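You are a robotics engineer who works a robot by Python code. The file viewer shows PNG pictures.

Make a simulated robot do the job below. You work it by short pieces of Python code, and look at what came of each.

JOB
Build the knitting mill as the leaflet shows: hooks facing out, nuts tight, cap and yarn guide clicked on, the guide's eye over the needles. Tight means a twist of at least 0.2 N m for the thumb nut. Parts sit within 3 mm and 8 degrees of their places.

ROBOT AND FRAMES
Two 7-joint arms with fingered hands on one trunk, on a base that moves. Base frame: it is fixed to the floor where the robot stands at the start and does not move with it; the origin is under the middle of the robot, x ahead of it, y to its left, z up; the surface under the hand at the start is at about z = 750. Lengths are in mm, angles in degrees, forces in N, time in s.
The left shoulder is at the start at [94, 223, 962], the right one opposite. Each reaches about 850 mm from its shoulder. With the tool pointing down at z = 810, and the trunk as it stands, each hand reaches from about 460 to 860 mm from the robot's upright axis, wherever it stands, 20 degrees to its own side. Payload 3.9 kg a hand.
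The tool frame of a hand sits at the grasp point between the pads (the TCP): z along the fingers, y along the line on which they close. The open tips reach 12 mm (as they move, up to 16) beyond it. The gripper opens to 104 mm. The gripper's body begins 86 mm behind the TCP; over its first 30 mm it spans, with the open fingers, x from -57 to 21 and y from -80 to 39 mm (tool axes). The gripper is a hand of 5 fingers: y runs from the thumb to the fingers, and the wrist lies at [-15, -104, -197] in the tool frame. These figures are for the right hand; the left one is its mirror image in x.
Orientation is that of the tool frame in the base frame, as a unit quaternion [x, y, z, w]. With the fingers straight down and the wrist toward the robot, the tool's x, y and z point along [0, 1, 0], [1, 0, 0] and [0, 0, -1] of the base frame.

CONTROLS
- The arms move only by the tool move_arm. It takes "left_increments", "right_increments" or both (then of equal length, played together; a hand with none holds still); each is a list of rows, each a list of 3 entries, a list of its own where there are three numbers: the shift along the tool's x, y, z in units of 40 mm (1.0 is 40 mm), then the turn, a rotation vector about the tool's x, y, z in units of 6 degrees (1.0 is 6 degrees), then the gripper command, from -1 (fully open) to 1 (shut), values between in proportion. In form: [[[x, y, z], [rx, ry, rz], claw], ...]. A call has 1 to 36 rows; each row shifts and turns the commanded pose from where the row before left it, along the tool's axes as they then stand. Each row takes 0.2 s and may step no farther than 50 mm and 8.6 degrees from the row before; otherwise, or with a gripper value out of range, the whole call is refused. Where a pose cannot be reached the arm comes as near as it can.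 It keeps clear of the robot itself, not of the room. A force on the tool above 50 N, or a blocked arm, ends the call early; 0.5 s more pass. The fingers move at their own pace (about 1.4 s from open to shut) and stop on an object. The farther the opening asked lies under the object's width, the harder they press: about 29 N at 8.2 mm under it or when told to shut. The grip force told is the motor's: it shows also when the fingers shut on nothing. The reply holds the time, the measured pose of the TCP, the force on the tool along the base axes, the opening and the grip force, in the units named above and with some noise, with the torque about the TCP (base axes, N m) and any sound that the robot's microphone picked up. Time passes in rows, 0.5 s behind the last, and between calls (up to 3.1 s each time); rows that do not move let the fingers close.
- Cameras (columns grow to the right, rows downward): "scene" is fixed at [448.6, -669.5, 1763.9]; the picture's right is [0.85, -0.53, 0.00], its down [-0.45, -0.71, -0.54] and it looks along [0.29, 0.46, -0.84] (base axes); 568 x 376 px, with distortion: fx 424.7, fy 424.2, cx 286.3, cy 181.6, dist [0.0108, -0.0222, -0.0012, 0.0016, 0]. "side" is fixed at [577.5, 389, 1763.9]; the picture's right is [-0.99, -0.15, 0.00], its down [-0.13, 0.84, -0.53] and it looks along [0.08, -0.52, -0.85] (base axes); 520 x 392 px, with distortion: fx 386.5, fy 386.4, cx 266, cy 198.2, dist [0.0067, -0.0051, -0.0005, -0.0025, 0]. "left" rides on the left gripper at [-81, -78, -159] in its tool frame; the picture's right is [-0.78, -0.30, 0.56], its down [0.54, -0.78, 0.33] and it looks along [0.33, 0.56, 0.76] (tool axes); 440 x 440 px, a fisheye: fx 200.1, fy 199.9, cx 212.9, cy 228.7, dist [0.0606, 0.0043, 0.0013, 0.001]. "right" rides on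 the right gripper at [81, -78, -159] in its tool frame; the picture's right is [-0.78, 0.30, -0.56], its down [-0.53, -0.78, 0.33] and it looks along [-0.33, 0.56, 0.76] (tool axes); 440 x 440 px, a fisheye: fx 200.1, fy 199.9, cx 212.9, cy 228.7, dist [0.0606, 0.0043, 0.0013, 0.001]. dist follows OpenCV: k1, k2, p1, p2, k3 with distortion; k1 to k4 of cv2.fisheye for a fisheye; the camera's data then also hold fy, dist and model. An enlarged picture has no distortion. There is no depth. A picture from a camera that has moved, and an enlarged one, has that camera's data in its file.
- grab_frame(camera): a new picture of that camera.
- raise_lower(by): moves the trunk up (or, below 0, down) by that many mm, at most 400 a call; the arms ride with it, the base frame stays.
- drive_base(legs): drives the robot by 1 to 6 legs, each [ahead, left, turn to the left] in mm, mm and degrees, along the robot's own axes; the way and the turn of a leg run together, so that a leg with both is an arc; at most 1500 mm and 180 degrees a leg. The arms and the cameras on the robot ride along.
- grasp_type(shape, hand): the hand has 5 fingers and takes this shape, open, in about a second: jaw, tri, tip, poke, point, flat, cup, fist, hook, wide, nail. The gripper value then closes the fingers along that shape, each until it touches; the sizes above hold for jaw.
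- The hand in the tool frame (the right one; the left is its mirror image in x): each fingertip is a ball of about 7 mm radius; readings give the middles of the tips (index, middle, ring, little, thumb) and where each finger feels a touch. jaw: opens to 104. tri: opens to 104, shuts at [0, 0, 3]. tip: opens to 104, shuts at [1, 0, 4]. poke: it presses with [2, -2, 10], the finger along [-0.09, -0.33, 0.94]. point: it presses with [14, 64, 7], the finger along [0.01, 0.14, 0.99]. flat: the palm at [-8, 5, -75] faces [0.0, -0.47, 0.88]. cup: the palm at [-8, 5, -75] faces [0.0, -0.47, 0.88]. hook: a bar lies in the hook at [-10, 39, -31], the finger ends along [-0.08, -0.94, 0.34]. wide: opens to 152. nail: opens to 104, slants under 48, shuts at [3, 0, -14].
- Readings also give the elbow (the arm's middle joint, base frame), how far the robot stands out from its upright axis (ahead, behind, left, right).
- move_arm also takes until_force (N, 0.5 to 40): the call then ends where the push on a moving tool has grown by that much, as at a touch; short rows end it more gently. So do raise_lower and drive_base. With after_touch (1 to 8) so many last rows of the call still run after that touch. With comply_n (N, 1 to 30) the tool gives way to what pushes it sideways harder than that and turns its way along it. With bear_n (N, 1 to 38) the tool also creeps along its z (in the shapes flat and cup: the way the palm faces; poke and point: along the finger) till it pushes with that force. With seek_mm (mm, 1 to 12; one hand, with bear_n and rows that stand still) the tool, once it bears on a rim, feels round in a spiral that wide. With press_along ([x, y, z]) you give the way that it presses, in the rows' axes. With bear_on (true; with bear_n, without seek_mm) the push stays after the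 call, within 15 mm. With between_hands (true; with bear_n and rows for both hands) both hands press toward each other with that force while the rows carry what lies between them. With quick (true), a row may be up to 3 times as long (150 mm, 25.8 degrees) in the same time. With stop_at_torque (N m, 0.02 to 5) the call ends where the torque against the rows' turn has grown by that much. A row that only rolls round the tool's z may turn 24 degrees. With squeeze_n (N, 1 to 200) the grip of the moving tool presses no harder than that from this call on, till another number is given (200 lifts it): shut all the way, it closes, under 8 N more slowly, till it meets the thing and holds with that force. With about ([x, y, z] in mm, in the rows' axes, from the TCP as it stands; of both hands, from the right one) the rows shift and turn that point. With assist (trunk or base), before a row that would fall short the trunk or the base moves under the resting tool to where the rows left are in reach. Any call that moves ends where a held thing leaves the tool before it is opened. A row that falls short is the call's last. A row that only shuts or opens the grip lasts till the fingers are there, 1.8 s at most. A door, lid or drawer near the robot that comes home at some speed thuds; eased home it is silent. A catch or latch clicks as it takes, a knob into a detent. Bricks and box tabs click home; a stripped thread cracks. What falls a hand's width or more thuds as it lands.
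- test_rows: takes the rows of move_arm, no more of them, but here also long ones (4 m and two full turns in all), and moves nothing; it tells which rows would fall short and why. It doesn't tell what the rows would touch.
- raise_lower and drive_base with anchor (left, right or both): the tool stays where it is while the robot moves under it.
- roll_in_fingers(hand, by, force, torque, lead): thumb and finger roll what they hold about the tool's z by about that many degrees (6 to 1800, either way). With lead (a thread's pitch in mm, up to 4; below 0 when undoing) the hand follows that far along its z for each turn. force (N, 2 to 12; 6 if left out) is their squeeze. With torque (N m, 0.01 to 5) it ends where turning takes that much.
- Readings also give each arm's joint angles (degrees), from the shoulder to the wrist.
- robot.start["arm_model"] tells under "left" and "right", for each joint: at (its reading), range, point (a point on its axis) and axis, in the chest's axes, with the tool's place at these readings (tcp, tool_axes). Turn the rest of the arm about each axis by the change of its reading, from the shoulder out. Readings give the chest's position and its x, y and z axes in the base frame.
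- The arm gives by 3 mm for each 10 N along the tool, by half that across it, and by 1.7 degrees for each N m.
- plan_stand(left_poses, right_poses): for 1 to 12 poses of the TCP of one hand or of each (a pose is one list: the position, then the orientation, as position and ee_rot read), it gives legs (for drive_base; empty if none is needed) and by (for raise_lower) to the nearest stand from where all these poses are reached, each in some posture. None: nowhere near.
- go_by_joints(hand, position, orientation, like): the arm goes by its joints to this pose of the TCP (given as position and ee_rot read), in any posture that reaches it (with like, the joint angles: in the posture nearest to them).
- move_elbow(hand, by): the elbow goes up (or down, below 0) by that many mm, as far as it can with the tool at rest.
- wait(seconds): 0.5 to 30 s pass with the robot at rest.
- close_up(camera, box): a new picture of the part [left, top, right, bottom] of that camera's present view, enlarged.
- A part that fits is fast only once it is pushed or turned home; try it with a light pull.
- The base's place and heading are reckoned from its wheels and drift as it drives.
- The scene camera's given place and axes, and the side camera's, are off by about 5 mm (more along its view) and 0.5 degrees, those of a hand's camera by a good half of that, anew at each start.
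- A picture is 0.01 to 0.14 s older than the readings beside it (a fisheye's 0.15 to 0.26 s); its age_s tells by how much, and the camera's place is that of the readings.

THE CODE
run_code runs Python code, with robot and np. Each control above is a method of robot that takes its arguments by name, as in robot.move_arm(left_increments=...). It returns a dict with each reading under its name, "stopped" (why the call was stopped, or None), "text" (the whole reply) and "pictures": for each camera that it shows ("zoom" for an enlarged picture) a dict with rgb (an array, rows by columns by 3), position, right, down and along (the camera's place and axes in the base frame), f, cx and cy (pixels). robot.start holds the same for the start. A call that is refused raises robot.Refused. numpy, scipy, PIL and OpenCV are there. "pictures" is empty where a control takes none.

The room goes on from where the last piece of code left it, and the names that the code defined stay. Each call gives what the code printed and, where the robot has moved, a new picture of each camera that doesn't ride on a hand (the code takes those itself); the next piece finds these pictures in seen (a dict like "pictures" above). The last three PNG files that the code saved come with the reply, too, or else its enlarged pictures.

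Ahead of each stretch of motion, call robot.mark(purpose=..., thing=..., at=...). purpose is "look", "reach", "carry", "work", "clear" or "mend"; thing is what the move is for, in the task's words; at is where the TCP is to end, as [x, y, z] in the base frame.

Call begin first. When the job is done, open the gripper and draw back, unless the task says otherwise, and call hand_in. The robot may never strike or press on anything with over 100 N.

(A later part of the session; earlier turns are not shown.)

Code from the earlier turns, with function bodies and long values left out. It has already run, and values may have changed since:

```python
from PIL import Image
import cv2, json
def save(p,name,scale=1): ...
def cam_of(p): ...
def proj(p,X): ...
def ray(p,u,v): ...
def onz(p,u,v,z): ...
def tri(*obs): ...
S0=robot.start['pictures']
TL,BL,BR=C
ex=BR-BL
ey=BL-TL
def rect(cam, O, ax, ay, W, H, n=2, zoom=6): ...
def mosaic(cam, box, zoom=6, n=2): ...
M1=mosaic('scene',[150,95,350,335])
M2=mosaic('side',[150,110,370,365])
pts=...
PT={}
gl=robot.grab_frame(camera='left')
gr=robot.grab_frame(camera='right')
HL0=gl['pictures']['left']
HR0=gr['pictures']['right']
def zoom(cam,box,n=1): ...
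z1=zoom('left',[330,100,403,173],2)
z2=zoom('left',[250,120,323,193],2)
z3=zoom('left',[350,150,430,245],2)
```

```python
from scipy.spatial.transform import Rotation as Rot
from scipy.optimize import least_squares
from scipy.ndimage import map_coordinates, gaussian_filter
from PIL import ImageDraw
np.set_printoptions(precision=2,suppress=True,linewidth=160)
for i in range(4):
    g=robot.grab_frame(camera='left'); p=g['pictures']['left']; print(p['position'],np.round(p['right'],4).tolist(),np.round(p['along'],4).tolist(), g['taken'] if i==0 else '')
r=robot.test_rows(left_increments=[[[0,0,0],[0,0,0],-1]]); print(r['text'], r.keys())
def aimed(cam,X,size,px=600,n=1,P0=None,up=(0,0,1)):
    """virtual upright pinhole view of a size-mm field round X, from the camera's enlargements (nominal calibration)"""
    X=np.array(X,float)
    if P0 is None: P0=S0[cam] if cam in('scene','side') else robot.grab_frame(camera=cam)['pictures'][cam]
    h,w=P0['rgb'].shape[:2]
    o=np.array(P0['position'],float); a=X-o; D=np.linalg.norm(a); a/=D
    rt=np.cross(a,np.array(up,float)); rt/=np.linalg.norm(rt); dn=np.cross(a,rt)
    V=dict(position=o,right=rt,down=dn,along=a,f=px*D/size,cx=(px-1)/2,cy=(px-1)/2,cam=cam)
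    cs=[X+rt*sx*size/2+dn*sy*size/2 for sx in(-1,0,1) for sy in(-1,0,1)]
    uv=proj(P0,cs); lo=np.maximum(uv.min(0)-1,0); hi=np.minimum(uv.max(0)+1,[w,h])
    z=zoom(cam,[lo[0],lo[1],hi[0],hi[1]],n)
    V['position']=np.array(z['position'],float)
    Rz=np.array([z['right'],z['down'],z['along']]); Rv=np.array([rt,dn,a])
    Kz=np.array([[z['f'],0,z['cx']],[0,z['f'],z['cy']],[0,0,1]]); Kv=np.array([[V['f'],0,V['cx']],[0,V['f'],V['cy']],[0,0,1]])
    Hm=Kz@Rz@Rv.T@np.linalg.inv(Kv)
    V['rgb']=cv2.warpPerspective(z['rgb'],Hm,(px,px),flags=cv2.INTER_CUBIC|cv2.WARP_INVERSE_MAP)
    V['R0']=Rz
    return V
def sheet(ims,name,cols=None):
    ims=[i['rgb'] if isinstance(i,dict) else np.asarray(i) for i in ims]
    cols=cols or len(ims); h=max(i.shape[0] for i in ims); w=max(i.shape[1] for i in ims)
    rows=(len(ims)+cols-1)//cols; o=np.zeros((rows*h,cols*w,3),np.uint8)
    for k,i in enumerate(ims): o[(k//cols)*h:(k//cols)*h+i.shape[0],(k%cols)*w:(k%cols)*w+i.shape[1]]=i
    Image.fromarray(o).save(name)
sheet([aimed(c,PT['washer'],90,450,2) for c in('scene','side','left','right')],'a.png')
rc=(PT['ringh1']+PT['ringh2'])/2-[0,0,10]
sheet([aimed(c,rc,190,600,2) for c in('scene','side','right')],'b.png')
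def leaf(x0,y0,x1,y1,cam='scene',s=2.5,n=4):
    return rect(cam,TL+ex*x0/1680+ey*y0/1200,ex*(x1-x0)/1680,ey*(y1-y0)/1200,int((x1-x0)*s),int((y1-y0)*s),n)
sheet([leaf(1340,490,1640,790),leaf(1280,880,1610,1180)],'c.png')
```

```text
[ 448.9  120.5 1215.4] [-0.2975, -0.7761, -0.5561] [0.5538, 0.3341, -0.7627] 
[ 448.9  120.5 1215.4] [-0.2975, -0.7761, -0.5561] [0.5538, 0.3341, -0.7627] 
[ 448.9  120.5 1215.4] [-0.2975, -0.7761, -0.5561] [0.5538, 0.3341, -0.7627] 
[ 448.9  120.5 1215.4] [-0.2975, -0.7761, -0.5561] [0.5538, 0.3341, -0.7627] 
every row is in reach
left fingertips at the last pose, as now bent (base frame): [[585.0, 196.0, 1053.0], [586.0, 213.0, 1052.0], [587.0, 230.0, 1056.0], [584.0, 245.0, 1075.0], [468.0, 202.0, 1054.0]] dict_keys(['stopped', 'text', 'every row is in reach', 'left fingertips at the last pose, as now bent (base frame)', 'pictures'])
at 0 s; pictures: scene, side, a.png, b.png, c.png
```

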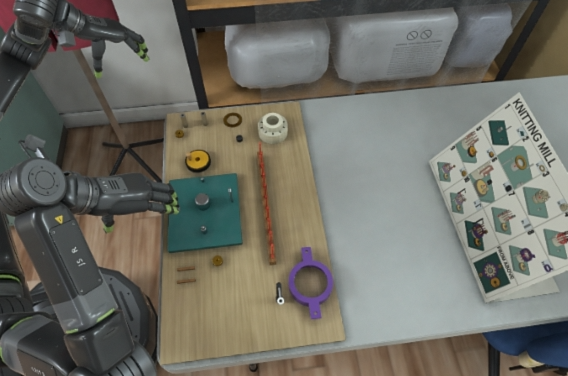

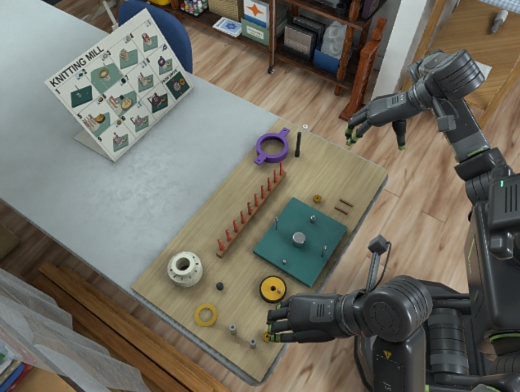

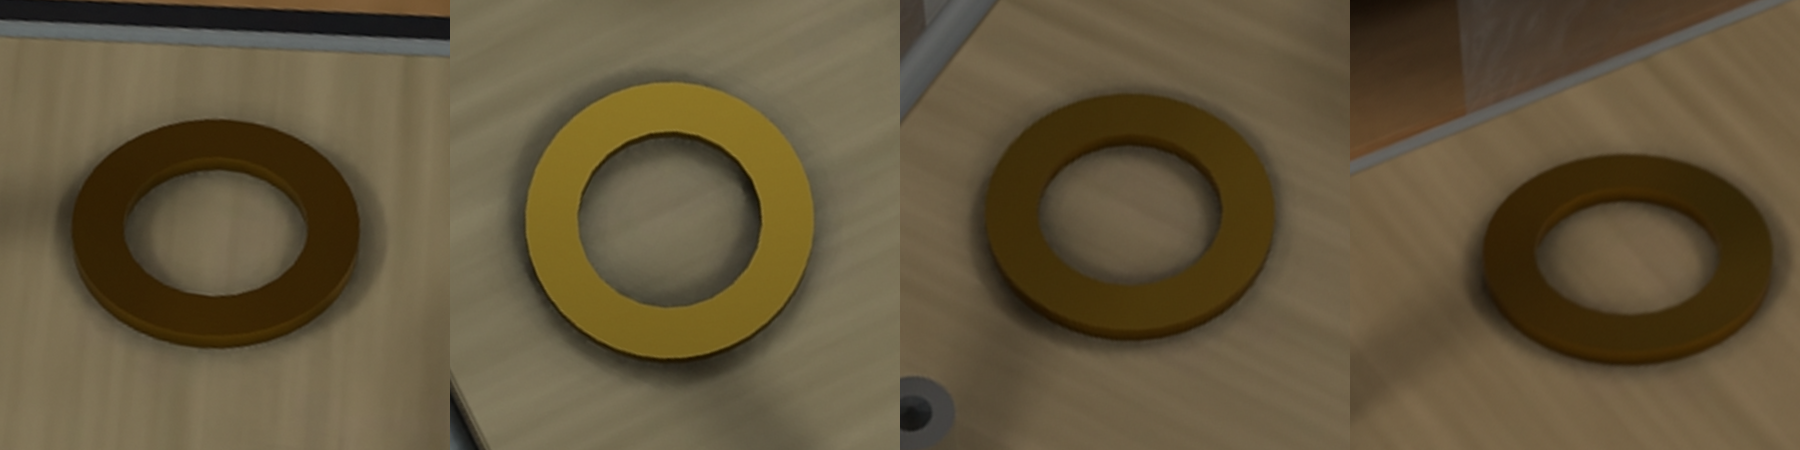

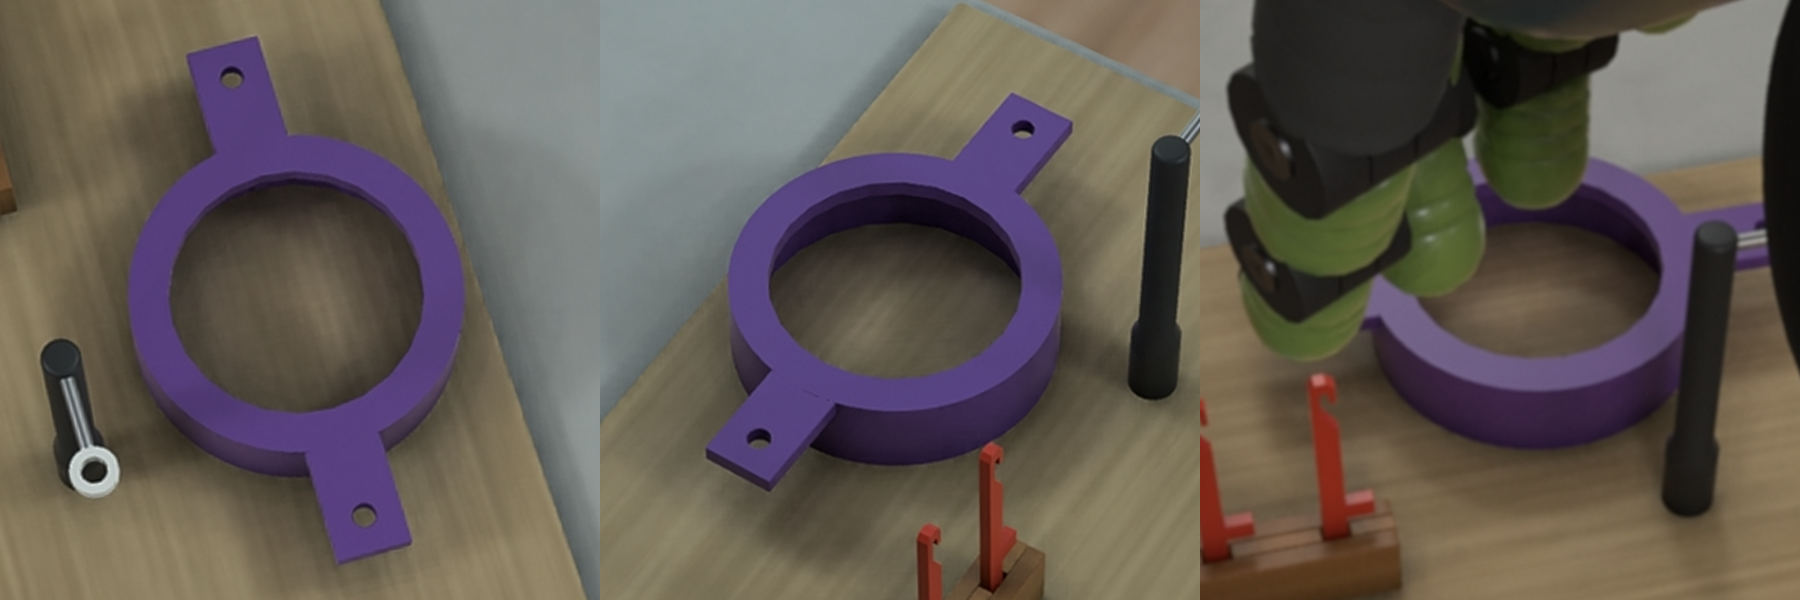

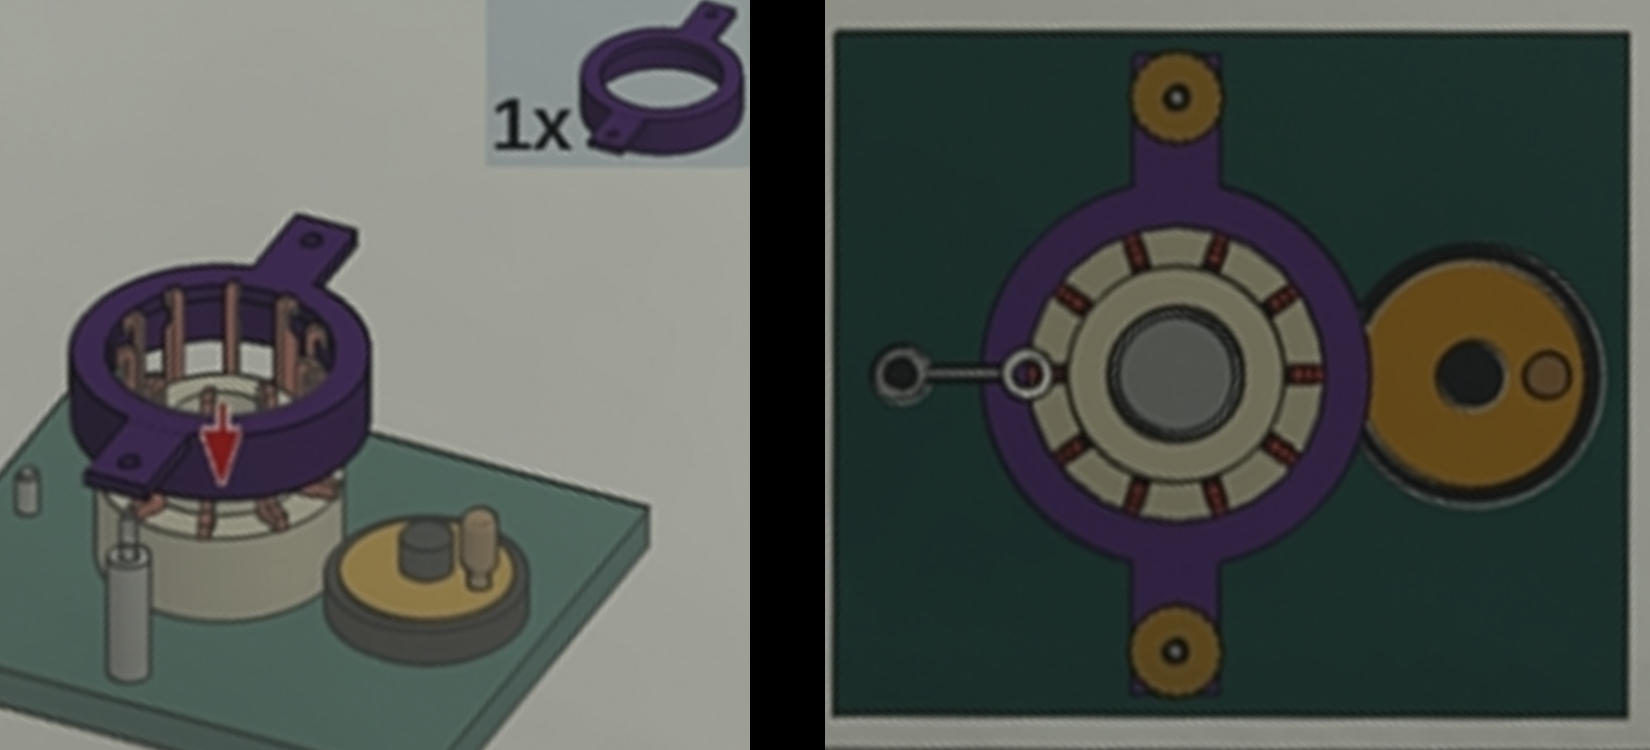

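```python
for i in range(3):
    r=robot.wait(seconds=0.5)
    g=robot.grab_frame(camera='left')['pictures']['left']
    Rt=Rot.from_quat(r['left_ee_rot']).as_matrix()
    print(r['left_position'],np.round(r['left_ee_rot'],4).tolist(),g['position'],Rt.T@(g['position']-np.array(r['left_position'])),np.round(g['along'],4).tolist(), r['robot x, y, heading'],r['chest position'])
print(r['text'])
AM=robot.start['arm_model']
def fk(h,q,chest,full=False):
    m=AM[h]; R=np.eye(3); t=np.zeros(3); P=[];A=[]
    for i in range(7):
        p=R@np.array(m['point'][i])+t; a=R@np.array(m['axis'][i]); a/=np.linalg.norm(a); P.append(p);A.append(a)
        Ri=Rot.from_rotvec(a*np.radians(q[i]-m['at'][i])).as_matrix()
        R=Ri@R; t=Ri@(t-p)+p
    cp,Rc=chest
    pos=cp+Rc@(R@np.array(m['tcp'])+t); Rt=Rc@R@np.array(m['tool_axes']).T
    if full: return pos,Rt,[cp+Rc@p for p in P],[Rc@a for a in A]
    return pos,Rt
def chest_of(r): return np.array(r['chest position']),np.array(r['chest axes']).T
CH0=chest_of(r)
for h in('left','right'):
    pos,Rt,P,A=fk(h,r[h+'_joint angles'],CH0,True); print(pos,r[h+'_position']);print(Rt); print(np.array(P)); print([Rt.T@(p-pos) for p in P[-2:]],Rt.T@A[6])
```

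```text
[528.0, 200.3, 1054.3] [0.707, 0.708, -0.001, -0.002] [ 450.7  119.9 1214.5] [ -80.06  -78.09 -159.98] [0.5548, 0.3329, -0.7625] [-2.1, -0.1, 0.0] [57.8, 0.5, 972.8]
[527.9, 200.3, 1054.4] [0.707, 0.708, -0.001, -0.002] [ 450.5  119.9 1214.5] [ -80.06  -78.19 -159.88] [0.555, 0.3328, -0.7624] [-2.1, -0.1, 0.0] [57.8, 0.5, 972.8]
[527.9, 200.3, 1054.4] [0.707, 0.708, -0.001, -0.002] [ 450.5  119.9 1214.5] [ -80.06  -78.19 -159.88] [0.5551, 0.3328, -0.7624] [-2.1, -0.1, 0.0] [57.8, 0.5, 972.8]
time: 1.5
left_position: [527.9, 200.3, 1054.4]
left_ee_rot: [0.707, 0.708, -0.001, -0.002]
left_wrist_force: [-0.4, -0.5, 0.5]
left_mean force: [0.19, 0.06, -0.22]
left_wrist_torque: [-0.05, 0.03, 0.02]
left_gripper_width: 103.5
left_finger_force: 0.0
left_shape: jaw
left_fingertips: [[-5.0, 58.1, 2.7], [11.0, 58.1, 4.3], [27.8, 60.4, 0.3], [42.2, 57.3, -18.9], [0.1, -58.6, 1.6]]
left_joint angles: [122.0, 39.3, -51.8, 99.3, 75.5, -115.3, 51.0]
left_elbow: [344.1, 419.5, 1041.5]
right_position: [414.9, -217.3, 1077.9]
right_ee_rot: [0.707, 0.707, 0.0, 0.0]
right_wrist_force: [0.6, 0.8, -1.1]
right_mean force: [-0.42, 0.1, -0.19]
right_wrist_torque: [0.01, 0.01, -0.01]
right_gripper_width: 103.5
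right_finger_force: 0.0
right_shape: jaw
right_fingertips: [[6.1, 57.2, 2.3], [-10.6, 58.5, 4.2], [-28.3, 59.2, 0.0], [-43.3, 56.7, -19.1], [0.1, -59.1, 2.0]]
right_joint angles: [139.7, 50.7, -60.2, 112.9, 98.0, -115.3, 63.3]
right_elbow: [276.3, -464.0, 1089.9]
trunk travel left (down, up): [-100.0, 291.0]
robot x, y, heading: [-2.1, -0.1, 0.0]
stands out: [604.0, 446.0, 498.0, 542.0]
chest position: [57.8, 0.5, 972.8]
chest axes: [[0.9546, 0.0001, -0.2978], [0.0, 1.0, 0.0002], [0.2978, -0.0002, 0.9546]]
[ 525.1   202.33 1056.79] [527.9, 200.3, 1054.4]
[[-0.  1. -0.]
 [ 1.  0.  0.]
 [ 0. -0. -1.]]
[[  93.53  154.2   961.79]
 [  93.53  223.7   961.8 ]
 [ 167.09  285.95  981.16]
 [ 345.08  419.11 1041.14]
 [ 380.06  361.61 1113.48]
 [ 420.74  217.21 1254.05]
 [ 453.84  217.23 1210.17]]
[array([  14.98, -104.37, -197.23]), array([  14.97,  -71.26, -153.35])] [-0.  -0.6 -0.8]
[ 411.78 -215.79 1081.25] [414.9, -217.3, 1077.9]
[[ 0.  1.  0.]
 [ 1. -0.  0.]
 [ 0.  0. -1.]]
[[  93.53 -152.9   961.73]
 [  93.53 -222.4   961.71]
 [ 146.06 -298.39  995.19]
 [ 274.47 -464.83 1088.92]
 [ 293.25 -396.74 1157.97]
 [ 307.16 -230.67 1278.44]
 [ 340.27 -230.68 1234.56]]
[array([ -14.96, -104.45, -197.28]), array([ -14.94,  -71.37, -153.37])] [0.  0.6 0.8]
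at 2 s; pictures: scene, side
```

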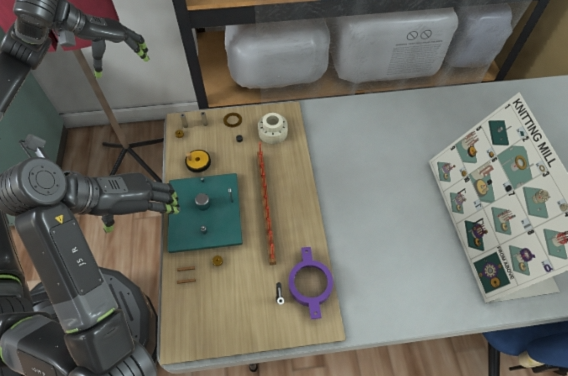

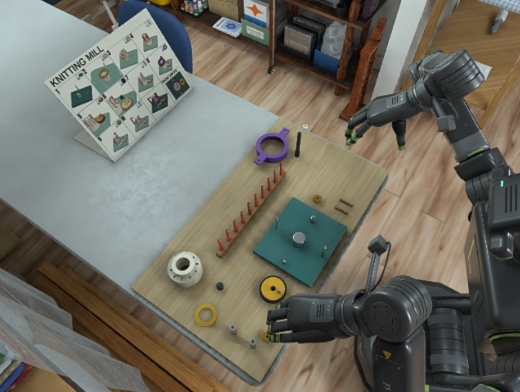

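```python
def Rdown(psi,tilt=0,lean=0):
    """tool z down, tool y at heading psi (deg); tilt about tool x, lean about tool y"""
    c,s=np.cos(np.radians(psi)),np.sin(np.radians(psi))
    y=np.array([c,s,0]); z=np.array([0,0,-1.]); x=np.cross(y,z)
    return np.stack([x,y,z],1)@Rot.from_euler('XY',[tilt,lean],degrees=True).as_matrix()
def ik(h,pos,R,chest,q0,it=60,margin=3):
    rg=np.array(AM[h]['range'],float); lo=rg[:,0]+margin; hi=rg[:,1]-margin
    q=np.clip(np.array(q0,float),lo,hi)
    for k in range(it):
        p,Rt,P,A=fk(h,q,chest,True)
        e=np.r_[pos-p,200*Rot.from_matrix(R@Rt.T).as_rotvec()]
        if np.linalg.norm(e)<0.3: break
        J=np.array([np.r_[np.cross(a,p-pp),200*a] for a,pp in zip(A,P)]).T
        free=np.ones(7,bool)
        for _ in range(3):
            Jf=J*free; dq=np.degrees(Jf.T@np.linalg.solve(Jf@Jf.T+100*np.eye(6),e))
            bad=((q<=lo+1e-6)&(dq<0))|((q>=hi-1e-6)&(dq>0))
            if not (bad&free).any(): break
            free&=~bad
        m=np.abs(dq).max()
        if m>15: dq*=15/m
        q=np.clip(q+dq,lo,hi)
    return q,np.linalg.norm(e)
Q0={h:np.array(r[h+'_joint angles']) for h in('left','right')}
def yawrange(h,pos,chest,verbose=False):
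    psi0=-20 if h=='left' else 20
    q0,e=ik(h,pos,Rdown(psi0),chest,Q0[h],200)
    if e>1: return None,round(e,1)
    out=[]
    for sg in(-1,1):
        q=q0.copy(); last=psi0
        for psi in psi0+sg*np.arange(5,220,5):
            q2,e=ik(h,pos,Rdown(psi),chest,q)
            if e>1: break
            q=q2; last=psi
        out.append((int(last),q.round(0).tolist(),fk(h,q,chest,True)[2][3].round(0).tolist()) if verbose else int(last))
    return out
for name,pos in dict(hub=[559,-82,870],hubhi=[559,-82,930],hublow=[559,-82,785],n0=[766,-27,835],n5=[696,-180,835],n9=[640,-303,835],cyl=[849,44,808],washer=[769,151,768],ring=[681,-410,780],stud2=[490,-50,840],nutR=[518,-239,770],nutL=[606,181,770]).items():
    print(name,[ (h,yawrange(h,np.array(pos,float),CH0)) for h in('left','right')])
for h in('left','right'): print(yawrange(h,np.array([559,-82,870.]),CH0,True))
```

```text
hub [('left', [-150, 70]), ('right', [-130, 170])]
hubhi [('left', [-140, 65]), ('right', [-115, 155])]
hublow [('left', [-155, 75]), ('right', [-125, 210])]
n0 [('left', [-40, 15]), ('right', [-35, 50])]
n5 [('left', (None, np.float64(3.9))), ('right', [-100, 90])]
n9 [('left', (None, np.float64(74.3))), ('right', [-130, 115])]
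cyl [('left', (None, np.float64(40.7))), ('right', (None, np.float64(61.6)))]
washer [('left', [-55, 60]), ('right', (None, np.float64(27.5)))]
ring [('left', (None, np.float64(193.7))), ('right', [-115, 65])]
stud2 [('left', [-220, 105]), ('right', [-120, 230])]
nutR [('left', [-115, -10]), ('right', [-120, 215])]
nutL [('left', [-170, 145]), ('right', [-15, 100])]
[(-150, [121.0, -20.0, -120.0, 12.0, 161.0, -112.0, -111.0], [389.0, 96.0, 1024.0]), (70, [131.0, -20.0, -107.0, 51.0, 97.0, -112.0, 132.0], [372.0, 95.0, 1079.0])]
[(-130, [140.0, -8.0, -140.0, 54.0, 142.0, -112.0, 167.0], [373.0, -166.0, 1124.0]), (170, [131.0, 4.0, -126.0, 46.0, 156.0, -112.0, -135.0], [399.0, -231.0, 1082.0])]
at 2 s; pictures: none, as the robot has not moved
```

```python
ST=r
def pose(h,r=None):
    r=r or ST
    return np.array(r[h+'_position'],float),Rot.from_quat(r[h+'_ee_rot']).as_matrix()
def rows_from(p0,R0,poses):
    out=[];p,R=p0,R0
    for pn,Rn,g in poses:
        out.append([(R.T@(np.array(pn)-p)/40).tolist(),(np.degrees(Rot.from_matrix(R.T@Rn).as_rotvec())/6).tolist(),float(np.clip(g,-1,1))]); p,R=np.array(pn,float),Rn
    return out
def test(h,wps):
    p0,R0=pose(h)
    rr=robot.test_rows(**{h+'_increments':rows_from(p0,R0,[(np.array(w[0],float),Rdown(*w[1:]),-1) for w in wps])})
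    return rr['text'].split('\n'+h+' fingertips')[0]
for D in (542,510):
  print('D',D)
  for h,k in(('right',3),('right',4),('right',5),('left',-3),('left',-4)):
    psi=36*k; th=np.radians(-90+psi); sl=[D+34*np.cos(th),34*np.sin(th)]
    nv=-100 if h=='right' else 100
    w=[([D+166,nv,840],0),([D+166,nv,900],0),([D+80,nv/2,910],psi/2),([*sl,910],psi),([*sl,865],psi)]
    print(h,k,test(h,w))
print(onz(S0['scene'],127,148,0),onz(S0['scene'],203,107,750),onz(S0['scene'],167,113,760),onz(S0['scene'],160,365,750))
print(tri((S0['scene'],127,148),(HL0,231,347)))
sheet([aimed('left',[480,600,900],1200,600),aimed('scene',[480,500,900],900,600)],'a.png')
```

```text
D 542
right 3 every row is in reach
right 4 every row is in reach
right 5 right hand would fall short: row 4, 5 (row 4: joint 5, 6 at its end (1 is at the shoulder); short by 31.0 mm and 24.0 degrees; no clear posture reaches the last pose from here; it does with the base 100.0 mm ahead and 0.0 to the left; it does with the tool turned by [0.0, -15.0, 0.0] degrees about the base axes; with assist the robot looks for a place from which the rows are in reach)
left -3 every row is in reach
left -4 every row is in reach
D 510
right 3 every row is in reach
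right 4 every row is in reach
right 5 every row is in reach
left -3 every row is in reach
left -4 every row is in reach
[454.03 898.51   0.  ] [716.2  259.34 750.  ] [607.02 287.17 760.  ] [ 296.91 -382.36  750.  ]
(array([457.65, 706.03, 216.82]), [4.29, 4.29])
at 2 s; pictures: scene, side, a.png
```

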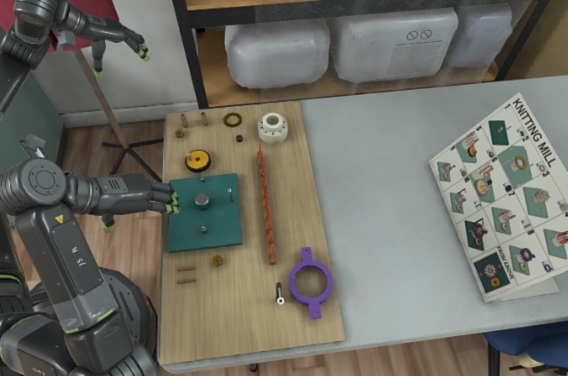

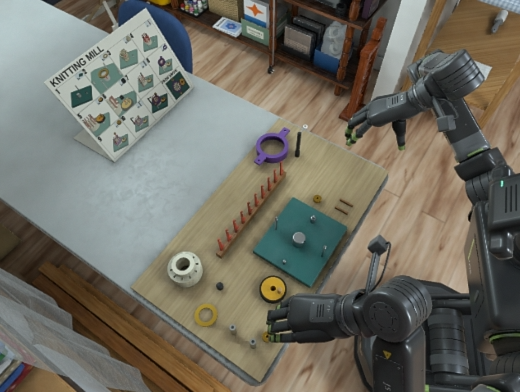

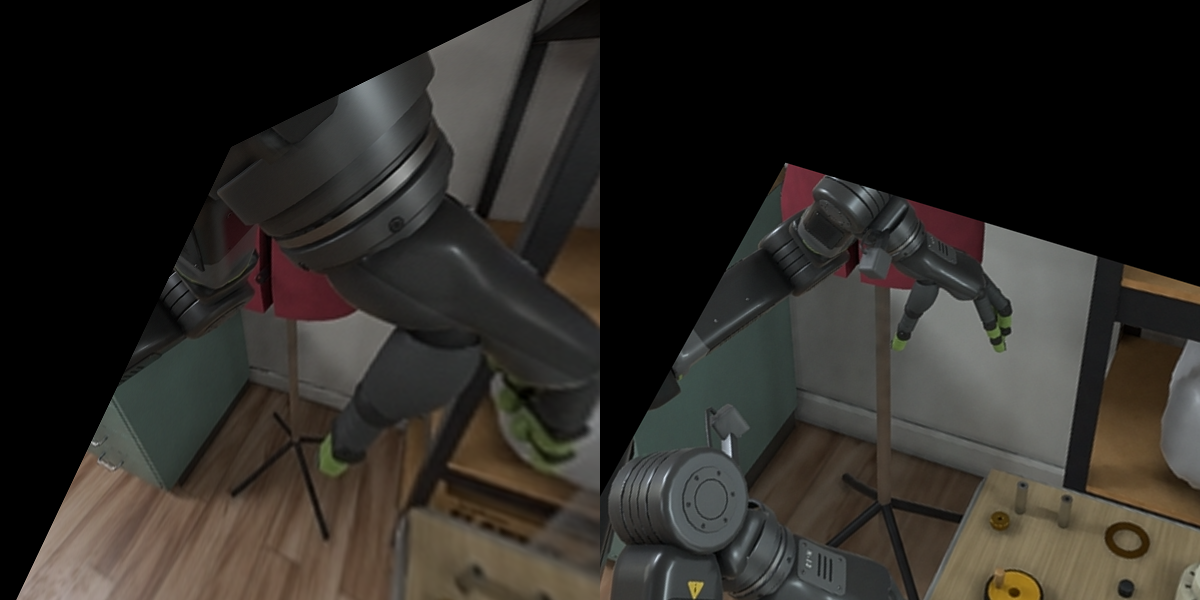

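```python
ang=np.degrees(np.arctan2(*(PT['posttop']-PT['axletop'])[[1,0]]))-90; print(ang, np.degrees(np.arctan2(*(PT['n0']-PT['n9'])[[1,0]]))-90)
U=np.array([np.cos(np.radians(-24.7)),np.sin(np.radians(-24.7)),0]);Vv=np.array([-U[1],U[0],0])
def loc(X,D=510): d=np.array(X)-PT['hubtop']; return np.array([d@U+D,d@Vv,X[2]])
for k in PT: print(k,loc(PT[k]).round(0),end='; ')
print()
T=[('left','washer',[603,299,768],(0,-30,-60,-90)),('left','hub',[510,0,785],(0,-30,-60,-90)),('left','cyl',[721,236,808],(0,-20,-40)),('left','wheel',[496,150,772],(0,-45,-90,45)),('left','axle',[510,-80,790],(0,-45,-90,45)),
('left','sp',[460,293,800],(0,-45,-90)),('left','stud2',[435,0,830],(0,-45,-90)),('left','stud1',[585,0,830],(0,-45,-90)),('left','nutL',[443,258,770],(0,-45,-90)),
('right','ring',[758,-246,778],(0,-45,45,)),('right','hub',[510,0,820],(45,90,135,-45)),('right','guide',[679,-274,850],(0,-30,30)),('right','pin',[510,74,860],(0,-30,30)),('right','nutR',[538,-160,770],(0,45,90)),('right','stud2',[435,0,840],(0,45,90))]
for h,nm,p,ps in T:
    for psi in ps:
        t=test(h,[([p[0],p[1],p[2]+100],psi),(p,psi)])
        print(h,nm,psi,t[:150])
sheet([aimed('left',[740,330,850],700,600),aimed('scene',[740,330,850],700,600),aimed('right',[740,330,850],700,600)],'a.png')
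```

```text
-24.676069001797387 -24.66634319307677
hubtop [510.   0. 809.]; stud1top [586.  -0. 845.]; stud1bot [585.  -0. 778.]; axletop [510. -80. 807.]; posttop [510.  74. 793.]; nutR [ 538. -160.  774.]; nutL [443. 258. 775.]; sp1 [460. 293. 811.]; sp2 [520. 293. 811.]; washer [604. 299. 765.]; cap [619. 219. 774.]; cyltop [721. 236. 817.]; wheelhole [496. 150. 781.]; handle [476. 151. 809.]; ringh1 [ 759. -171.  787.]; ringh2 [ 756. -322.  787.]; guidetop [ 679. -274.  870.]; eye [ 679. -309.  867.]; b_c1 [601.  92. 773.]; b_c2 [ 602. -122.  774.]; b_c3 [ 417. -121.  774.]; b_c4 [417.  92. 775.]; n0 [676. 137. 845.]; n9 [ 676. -167.  844.]; boardc [796. 358. 736.]; 
left washer 0 every row is in reach
left washer -30 every row is in reach
left washer -60 every row is in reach
left washer -90 every row is in reach
left hub 0 every row is in reach
left hub -30 every row is in reach
left hub -60 every row is in reach
left hub -90 every row is in reach
left cyl 0 every row is in reach
left cyl -20 every row is in reach
left cyl -40 every row is in reach
left wheel 0 every row is in reach
left wheel -45 every row is in reach
left wheel -90 every row is in reach
left wheel 45 every row is in reach
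left axle 0 every row is in reach
left axle -45 every row is in reach
left axle -90 every row is in reach
left axle 45 every row is in reach
left sp 0 every row is in reach
left sp -45 every row is in reach
left sp -90 every row is in reach
left stud2 0 every row is in reach
left stud2 -45 every row is in reach
left stud2 -90 every row is in reach
left stud1 0 every row is in reach
left stud1 -45 every row is in reach
left stud1 -90 every row is in reach
left nutL 0 every row is in reach
left nutL -45 every row is in reach
left nutL -90 every row is in reach
right ring 0 every row is in reach
right ring -45 every row is in reach
right ring 45 every row is in reach
right hub 45 every row is in reach
right hub 90 every row is in reach
right hub 135 every row is in reach
right hub -45 every row is in reach
right guide 0 every row is in reach
right guide -30 every row is in reach
right guide 30 every row is in reach
right pin 0 every row is in reach
right pin -30 every row is in reach
right pin 30 every row is in reach
right nutR 0 every row is in reach
right nutR 45 every row is in reach
right nutR 90 every row is in reach
right stud2 0 every row is in reach
right stud2 45 every row is in reach
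right stud2 90 every row is in reach
at 2 s; pictures: scene, side, a.png
```

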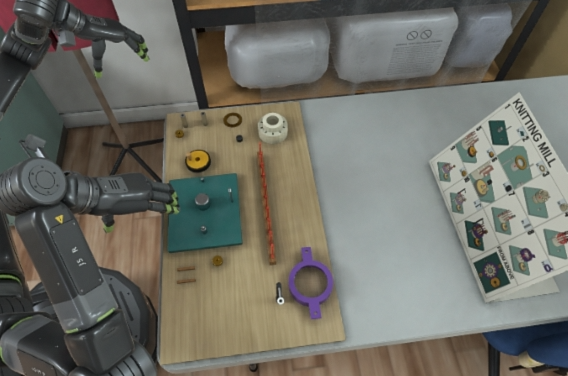

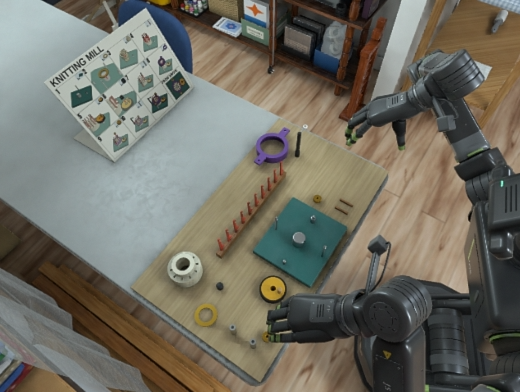

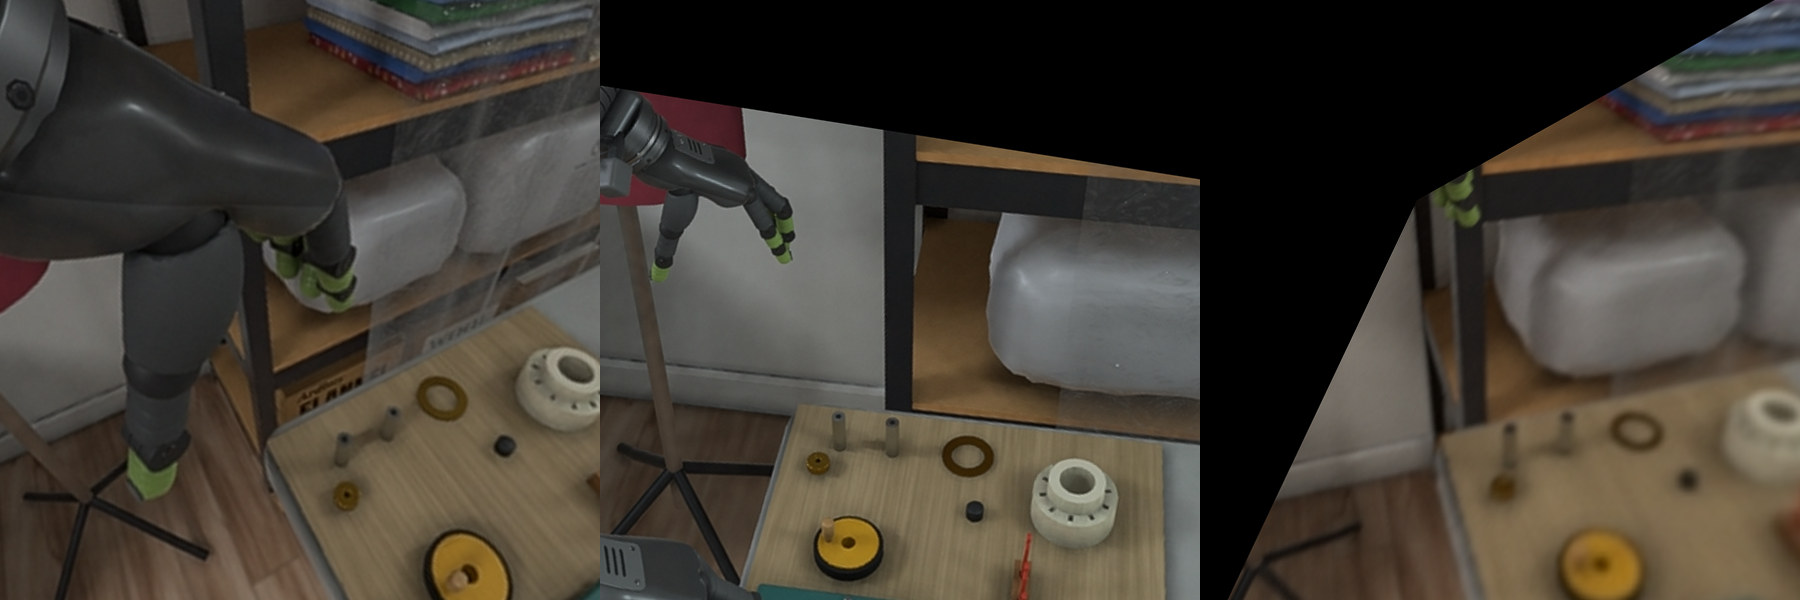

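```python
A=[aimed(c,[740,330,850],700,600) for c in('left','scene','right')]
X,e=tri((A[0],248,150),(A[1],316,166),(A[2],281,180)); print(X,e,loc(X))
X,e=tri((A[0],272,372),(A[1],314,408)); print(X,e,loc(X))
# ---------- calibration tooling
CAL={c:np.zeros(6) for c in('scene','side','left','right')}
def corr(V,x=None):
    """apply the camera correction (in camera axes) to a view"""
    x=CAL[V['cam']] if x is None else x
    R0=V['R0']; Rw=Rot.from_rotvec(R0.T@np.radians(x[3:])).as_matrix()
    W=dict(V); W['position']=V['position']+R0.T@x[:3]
    for k in('right','down','along'): W[k]=Rw@V[k]
    return W
def uncorr_pt(cam,P0,X):
    x=CAL[cam]; R0=np.array([P0['right'],P0['down'],P0['along']]); Rw=Rot.from_rotvec(R0.T@np.radians(x[3:])).as_matrix()
    return np.array(P0['position'])+Rw.T@(np.array(X)-P0['position']-R0.T@x[:3])
def view(cam,X,size,px=400,n=1,P0=None,up=(0,0,1)):
    if P0 is None: P0=S0[cam] if cam in('scene','side') else robot.grab_frame(camera=cam)['pictures'][cam]
    V=aimed(cam,uncorr_pt(cam,P0,X),size,px,n,P0,up); W=corr(V); W['raw']={k:v for k,v in V.items() if k!='rgb'}; return W
def circ(X,r,n=90,a0=0,a1=360):
    t=np.radians(np.linspace(a0,a1,n,endpoint=False)); return np.array(X)+r*np.stack([np.cos(t),np.sin(t),0*t],1)
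def gradimg(V,s=1.0):
    im=np.sqrt(V['rgb'].astype(np.float32)+4)*10
    im=cv2.GaussianBlur(im,(0,0),s); return cv2.Sobel(im,cv2.CV_32F,1,0)/8,cv2.Sobel(im,cv2.CV_32F,0,1)/8
def samp(G,uv): return cv2.remap(G,uv[...,0].astype(np.float32),uv[...,1].astype(np.float32),cv2.INTER_LINEAR)
def arcs(V,X,spec):
    """spec: list of (r,dz,part) part in all/near/far -> 3D points and outward normals"""
    az=np.degrees(np.arctan2(*(V['position']-X)[[1,0]])); P=[];N=[];I=[]
    for i,(r,dz,part) in enumerate(spec):
        a0,a1={'all':(0,360),'near':(az-88,az+88),'far':(az+92,az+268)}[part]
        c=np.array(X)+[0,0,dz]; p=circ(c,r,80 if part=='all' else 40,a0,a1); P.append(p);N.append((p-c)/r);I+= [i]*len(p)
    return np.vstack(P),np.vstack(N),np.array(I)
def fitc(V,X,spec,search=3.,win=0.9,free_r=True):
    X=np.array(X,float); ppm=V['f']/np.linalg.norm(X-V['position'])
    gx,gy=gradimg(V,max(1,0.25*ppm))
    def geo(X,spec):
        P,N,I=arcs(V,X,spec); uv=proj(V,P); T=np.cross([0,0,1],N); t=proj(V,P+0.05*T)-uv; t/=np.linalg.norm(t,axis=1,keepdims=True); n=np.stack([-t[:,1],t[:,0]],1); return P,N,I,uv,n
    P,N,I,uv,n=geo(X,spec)
    if search>0:
        s=np.arange(-search*ppm,search*ppm+.1,max(1,ppm*0.25)); sh=np.stack(np.meshgrid(s,s),-1).reshape(-1,1,2)
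        q=uv[None]+sh; g=np.linalg.norm(samp(gx,q)*n[None,:,0,None]+samp(gy,q)*n[None,:,1,None],axis=-1)
        b=sh[np.argmax(np.sqrt(g).sum(1)),0]; c=proj(V,X)[0]+b; X=onz(V,c[0],c[1],X[2])
    spec=[list(s) for s in spec]
    for it in range(3):
        P,N,I,uv,n=geo(X,spec); w_=win*ppm*(1 if it==0 else .7); ts=np.linspace(-w_,w_,41); q=uv[:,None]+ts[None,:,None]*n[:,None]
        g=np.linalg.norm(samp(gx,q)*n[:,None,0,None]+samp(gy,q)*n[:,None,1,None],axis=-1); k=g.argmax(1); ok=(k>0)&(k<40); gm=g.max(1); ok&=gm>0.25*np.median(gm)
        d=ts[k]; J=[((proj(V,P+e*.1)-uv)*n).sum(1)*10 for e in np.eye(3)[:2]]
        dr=((proj(V,P+N*.1)-uv)*n).sum(1)*10
        if free_r: J+=[dr*(I==i) for i in range(len(spec))]
        J=np.array(J).T[ok]; d=d[ok]; w=np.ones(len(d)); reg=np.diag([1e-6,1e-6]+[0.5*ppm**2]*(J.shape[1]-2))
        for _ in range(8):
            x=np.linalg.solve(J.T@(J*w[:,None])+reg,J.T@(w*d)); res=d-J@x; w=1/(1+(res/(0.15*ppm))**2)
        X=X+[x[0],x[1],0]
        if free_r:
            for i in range(len(spec)): spec[i][0]+=x[2+i]
    return X,spec,float(w.sum()/len(P))
def draw(V,curves=(),pts=(),col=(0,255,0),im=None):
    im=(V['rgb'] if im is None else im).copy()
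    for c in curves:
        for u,v in proj(V,c): cv2.circle(im,(int(round(u*16)),int(round(v*16))),8,col,-1,cv2.LINE_AA,4)
    for X in pts:
        u,v=proj(V,X)[0]; cv2.drawMarker(im,(int(round(u)),int(round(v))),(0,255,255),cv2.MARKER_CROSS,9,1)
    return im
FE={'washer':(PT['washer'],[(29,0,'far'),(18.5,0,'near')]),
    'cyltop':(PT['cyltop'],[(29,0,'all'),(18.4,0,'all')]),
    'wheel':(PT['wheelhole'],[(30.5,0,'all'),(7,0,'near')]),
    'hub':(PT['hubtop'],[(16,0,'all')]),
    'ring':((PT['ringh1']+PT['ringh2'])/2,[(53,0,'far'),(40,0,'near')])}
FE={k:[np.array(v[0]),v[1]] for k,v in FE.items()}
ims=[];tmp=[]
for c in('scene','side','left','right'):
    P0=None if c in S0 else robot.grab_frame(camera=c)['pictures'][c]
    for k,(X,sp) in FE.items():
        if k=='ring' and c in('left','right'): ims.append(np.zeros((300,300,3),np.uint8)); continue
        V=view(c,X,2*sp[0][0]+36,450,2,P0); X2,sp2,ql=fitc(V,X,sp,search=13 if c=='right' else 6,win=1.2)
        print(c,k,X2-X,[round(s[0],2) for s in sp2],round(ql,2)); ims.append(cv2.resize(draw(V,[arcs(V,X2,sp2)[0]],[X2]),(300,300),interpolation=cv2.INTER_AREA)); tmp.append((c,k,V['raw'],proj(V,X2)[0]))
sheet(ims,'a.png',5)
```

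```text
[793.73 434.67 964.18] [16.78, 5.72, 12.23] [507.5  567.55 964.18]
[792.45 430.06 554.36] [3.52, 3.52] [508.27 562.83 554.36]
scene washer [-1.92  0.13  0.  ] [np.float64(28.8), np.float64(18.51)] 0.86
scene cyltop [-1.95 -0.36  0.  ] [np.float64(29.46), np.float64(18.43)] 0.82
scene wheel [-1.84  0.31  0.  ] [np.float64(31.0), np.float64(7.35)] 0.74
scene hub [-1.36  1.45  0.  ] [np.float64(16.09)] 0.51
scene ring [-1.13  0.33  0.  ] [np.float64(52.84), np.float64(40.0)] 0.73
side washer [ 1.58 -0.33  0.  ] [np.float64(28.84), np.float64(18.39)] 0.89
side cyltop [ 1.47 -0.17  0.  ] [np.float64(29.44), np.float64(18.4)] 0.83
side wheel [ 1.33 -0.13  0.  ] [np.float64(30.92), np.float64(7.28)] 0.84
side hub [ 0.9  -0.69  0.  ] [np.float64(16.02)] 0.74
side ring [ 1.32 -0.31 -0.  ] [np.float64(52.76), np.float64(39.94)] 0.71
left washer [ 6.52 -2.45  0.  ] [np.float64(29.07), np.float64(18.65)] 0.78
left cyltop [ 7.31 -3.87  0.  ] [np.float64(29.9), np.float64(18.68)] 0.76
left wheel [ 3.65 -2.54  0.  ] [np.float64(31.24), np.float64(7.33)] 0.57
left hub [ 2.6  -4.15  0.  ] [np.float64(16.08)] 0.71
right washer [ -0.35 -12.87   0.  ] [np.float64(28.73), np.float64(18.49)] 0.84
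right cyltop [ -0.84 -12.9    0.  ] [np.float64(29.62), np.float64(18.38)] 0.8
right wheel [ -1.04 -11.61   0.  ] [np.float64(31.02), np.float64(7.27)] 0.76
right hub [ -1.32 -11.06   0.  ] [np.float64(15.69)] 0.71
at 2 s; pictures: a.png
```

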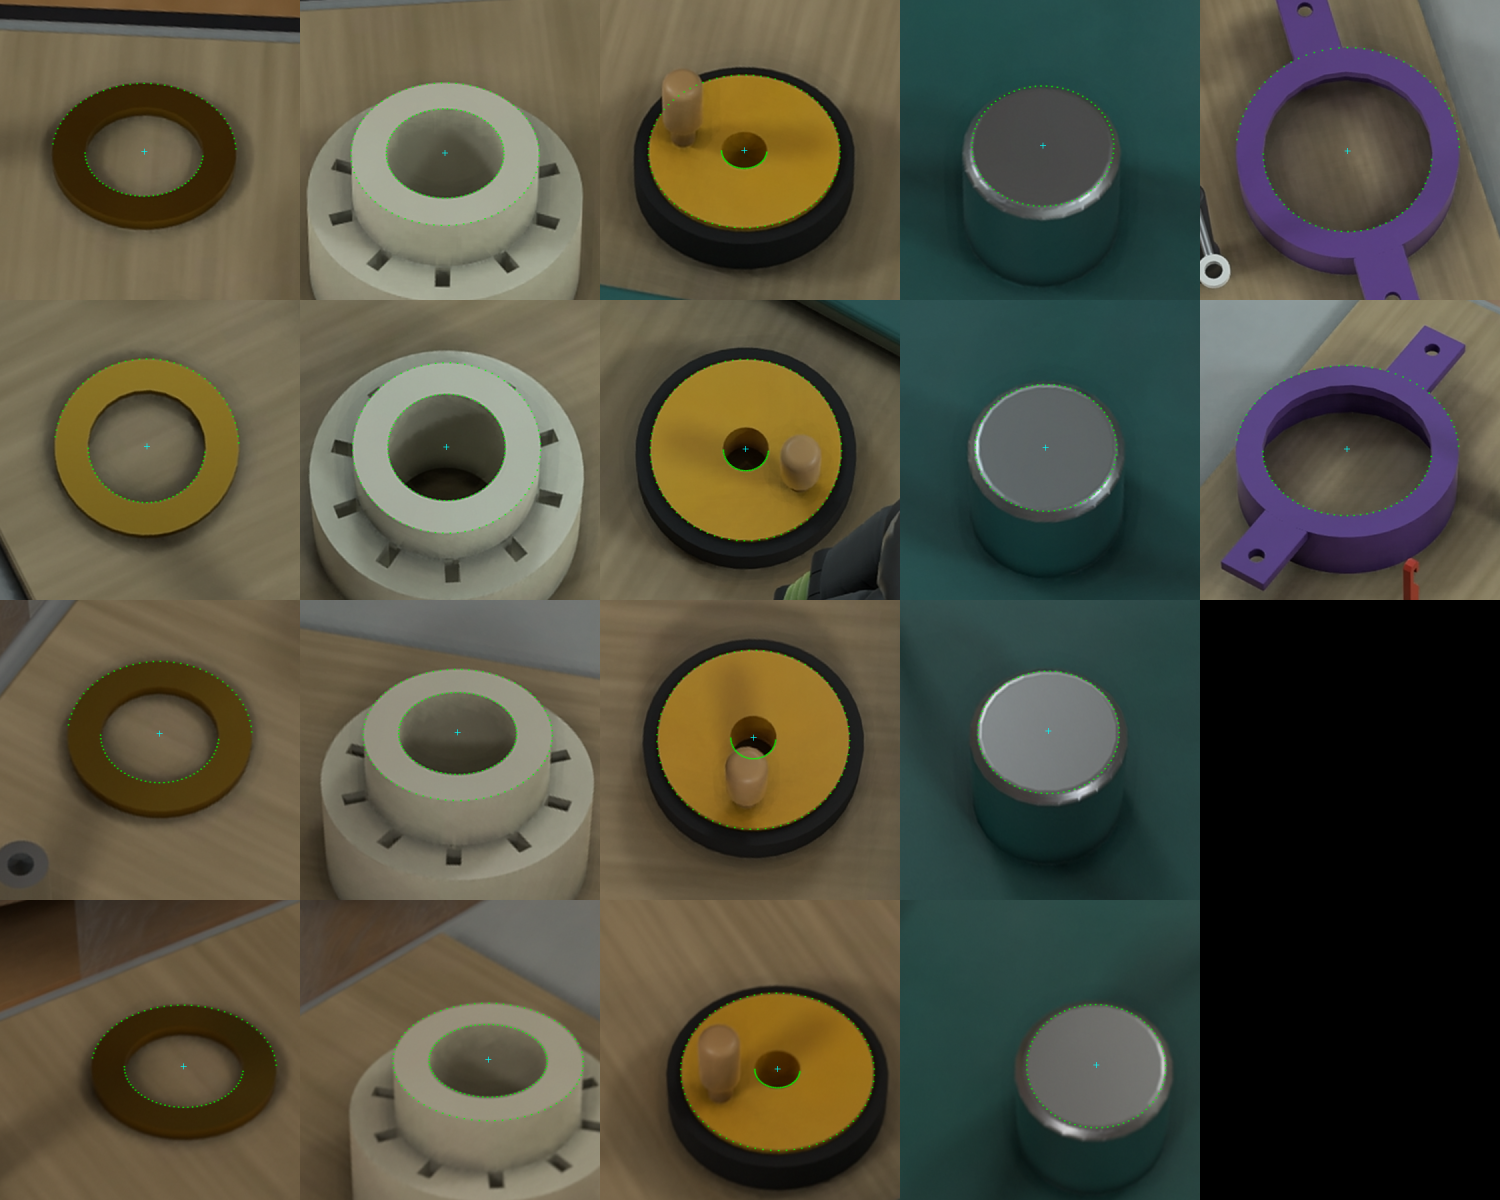

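```python
OBS=[dict(cam=c,f=k,V=V,uv=uv,pic=c+'0',s=0.15) for c,k,V,uv in tmp if not(k=='hub' and c=='scene')]
PRI={'scene':[5,5,8,.5,.5,.5],'side':[5,5,8,.5,.5,.5],'left':[3,3,4,.4,.4,.4],'right':[3,3,4,.4,.4,.4]}
PICX={}
def BA(verbose=True,ps=(0.25,0.04),extra=None):
    cams=list(CAL); fs=sorted({o['f'] for o in OBS}); pics=sorted({o['pic'] for o in OBS if o['cam'] in('left','right')})
    x0=np.r_[np.concatenate([CAL[c] for c in cams]),np.concatenate([FE[f][0] for f in fs]),np.zeros(6*len(pics))]
    nf=24+3*len(fs)
    # precompute rays in camera axes
    O=np.array([o['V']['position'] for o in OBS]); R0=np.array([o['V']['R0'] for o in OBS])
    d=np.array([o['V']['R0']@ray(o['V'],*o['uv'])[1] for o in OBS]); e1=np.cross(d,[0,1,0.]); e1/=np.linalg.norm(e1,axis=1,keepdims=True); e2=np.cross(d,e1)
    ci=np.array([cams.index(o['cam']) for o in OBS]); fi=np.array([fs.index(o['f']) for o in OBS]); pi=np.array([pics.index(o['pic']) if o['pic'] in pics else len(pics) for o in OBS]); sg=np.array([o['s'] for o in OBS])
    psig=np.array([[ps[0]]*3+[ps[1]]*3 if not p.endswith('0') or len(p)>6 else [2,2,2,.15,.15,.15] for p in pics]).reshape(-1,6)
    def geo(x):
        C=x[:24].reshape(4,6); F=x[24:nf].reshape(-1,3); Pp=np.vstack([x[nf:].reshape(-1,6),np.zeros(6)]); c=C[ci]+Pp[pi]
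        Y=np.einsum('nij,nj->ni',R0,F[fi]-O)-c[:,:3]; Y=Rot.from_rotvec(np.radians(c[:,3:])).inv().apply(Y)
        return np.stack([(Y*e1).sum(1),(Y*e2).sum(1)],1)
    def res(x):
        g=geo(x)/sg[:,None]; g=np.sign(g)*np.sqrt(2*4*(np.sqrt(1+g*g/4)-1))
        out=[g.ravel(),(x[:24].reshape(4,6)/np.array([PRI[c] for c in cams])).ravel(),(x[nf:].reshape(-1,6)/psig).ravel(),(x[24:nf]-x0[24:nf])/50]
        if extra: out.append(extra(dict(zip(fs,x[24:nf].reshape(-1,3)))))
        return np.concatenate(out)
    s=least_squares(res,x0,x_scale='jac'); x=s.x; cov=np.linalg.inv(s.jac.T@s.jac); sd=np.sqrt(np.diag(cov))
    for i,c in enumerate(cams): CAL[c]=x[6*i:6*i+6]
    for i,f in enumerate(fs): FE[f][0]=x[24+3*i:27+3*i]
    for i,p in enumerate(pics): PICX[p]=x[nf+6*i:nf+6*i+6]
    g=np.linalg.norm(geo(x),axis=1)
    if verbose:
        for i,c in enumerate(cams): print(c,CAL[c],'+-',sd[6*i:6*i+6])
        print('rms',np.sqrt((g**2).mean()).round(3),[(o['pic'],o['f'],round(a,2)) for o,a in zip(OBS,g) if a>0.45])
    return {f:sd[24+3*i:27+3*i] for i,f in enumerate(fs)}
BA()
for k in FE: print(k,FE[k][0])
dd=FE['hub'][0]-PT['hubtop']
st2=PT['hubtop']*2-PT['stud1top']; st2[2]=845
new={'sp1':(PT['sp1'],[(7,0,'all'),(3.4,0,'all')]),'sp2':(PT['sp2'],[(7,0,'all'),(3.4,0,'all')]),'nutR':(PT['nutR'],[(3,0,'all'),(11.5,0,'far')]),'nutL':(PT['nutL'],[(3,0,'all'),(11.5,0,'far')]),
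'cap':(PT['cap'],[(9,0,'far')]),'stud1':(PT['stud1top'],[(2,0,'all')]),'stud2':(st2,[(2,0,'all')]),'axle':(PT['axletop'],[(2.7,0,'all')]),'pin':(PT['posttop'],[(2.5,0,'all')]),
'rh1':(PT['ringh1'],[(3.8,0,'all')]),'rh2':(PT['ringh2'],[(3.8,0,'all')]),'eye':(PT['eye'],[(7.3,0,'far'),(3.8,0,'near')]),'gtop':(PT['guidetop'],[(6,0,'far')])}
for k,v in new.items(): FE[k]=[np.array(v[0])+dd,v[1]]
ims=[];VS={}
for c in('scene','side','left','right'):
    P0=None if c in S0 else robot.grab_frame(camera=c)['pictures'][c]
    for k in new:
        try:
            V=view(c,FE[k][0],32,256,3,P0); VS[c,k]=V; ims.append(cv2.resize(draw(V,[],[FE[k][0]]),(150,150),interpolation=cv2.INTER_AREA))
        except Exception as e: ims.append(np.zeros((150,150,3),np.uint8))
sheet(ims,'a.png',13)
print(onz(HL0,280,412,0),onz(HL0,215,392,0))
```

```text
scene [-0.99  2.49 -5.52  0.01  0.27 -0.  ] +- [4.   3.71 5.49 0.22 0.23 0.23]
side [ 1.37 -0.61 -0.68  0.21  0.04  0.06] +- [3.99 4.24 4.76 0.27 0.24 0.23]
left [ 1.42 -0.47  0.29 -0.28  0.22 -0.  ] +- [2.45 2.43 2.99 0.25 0.26 0.24]
right [-1.26 -2.46 -0.59  0.17 -0.26 -0.07] +- [2.39 2.39 2.83 0.25 0.25 0.24]
rms 0.024 []
washer [769.46 145.88 765.65]
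cyltop [849.96  39.21 817.55]
wheel [609.08  55.84 781.18]
hub [558.26 -86.79 810.52]
ring [ 680.39 -415.13  789.18]
[-19.12 671.2    0.  ] [ 196.6  1069.71    0.  ]
at 2 s; pictures: a.png
```

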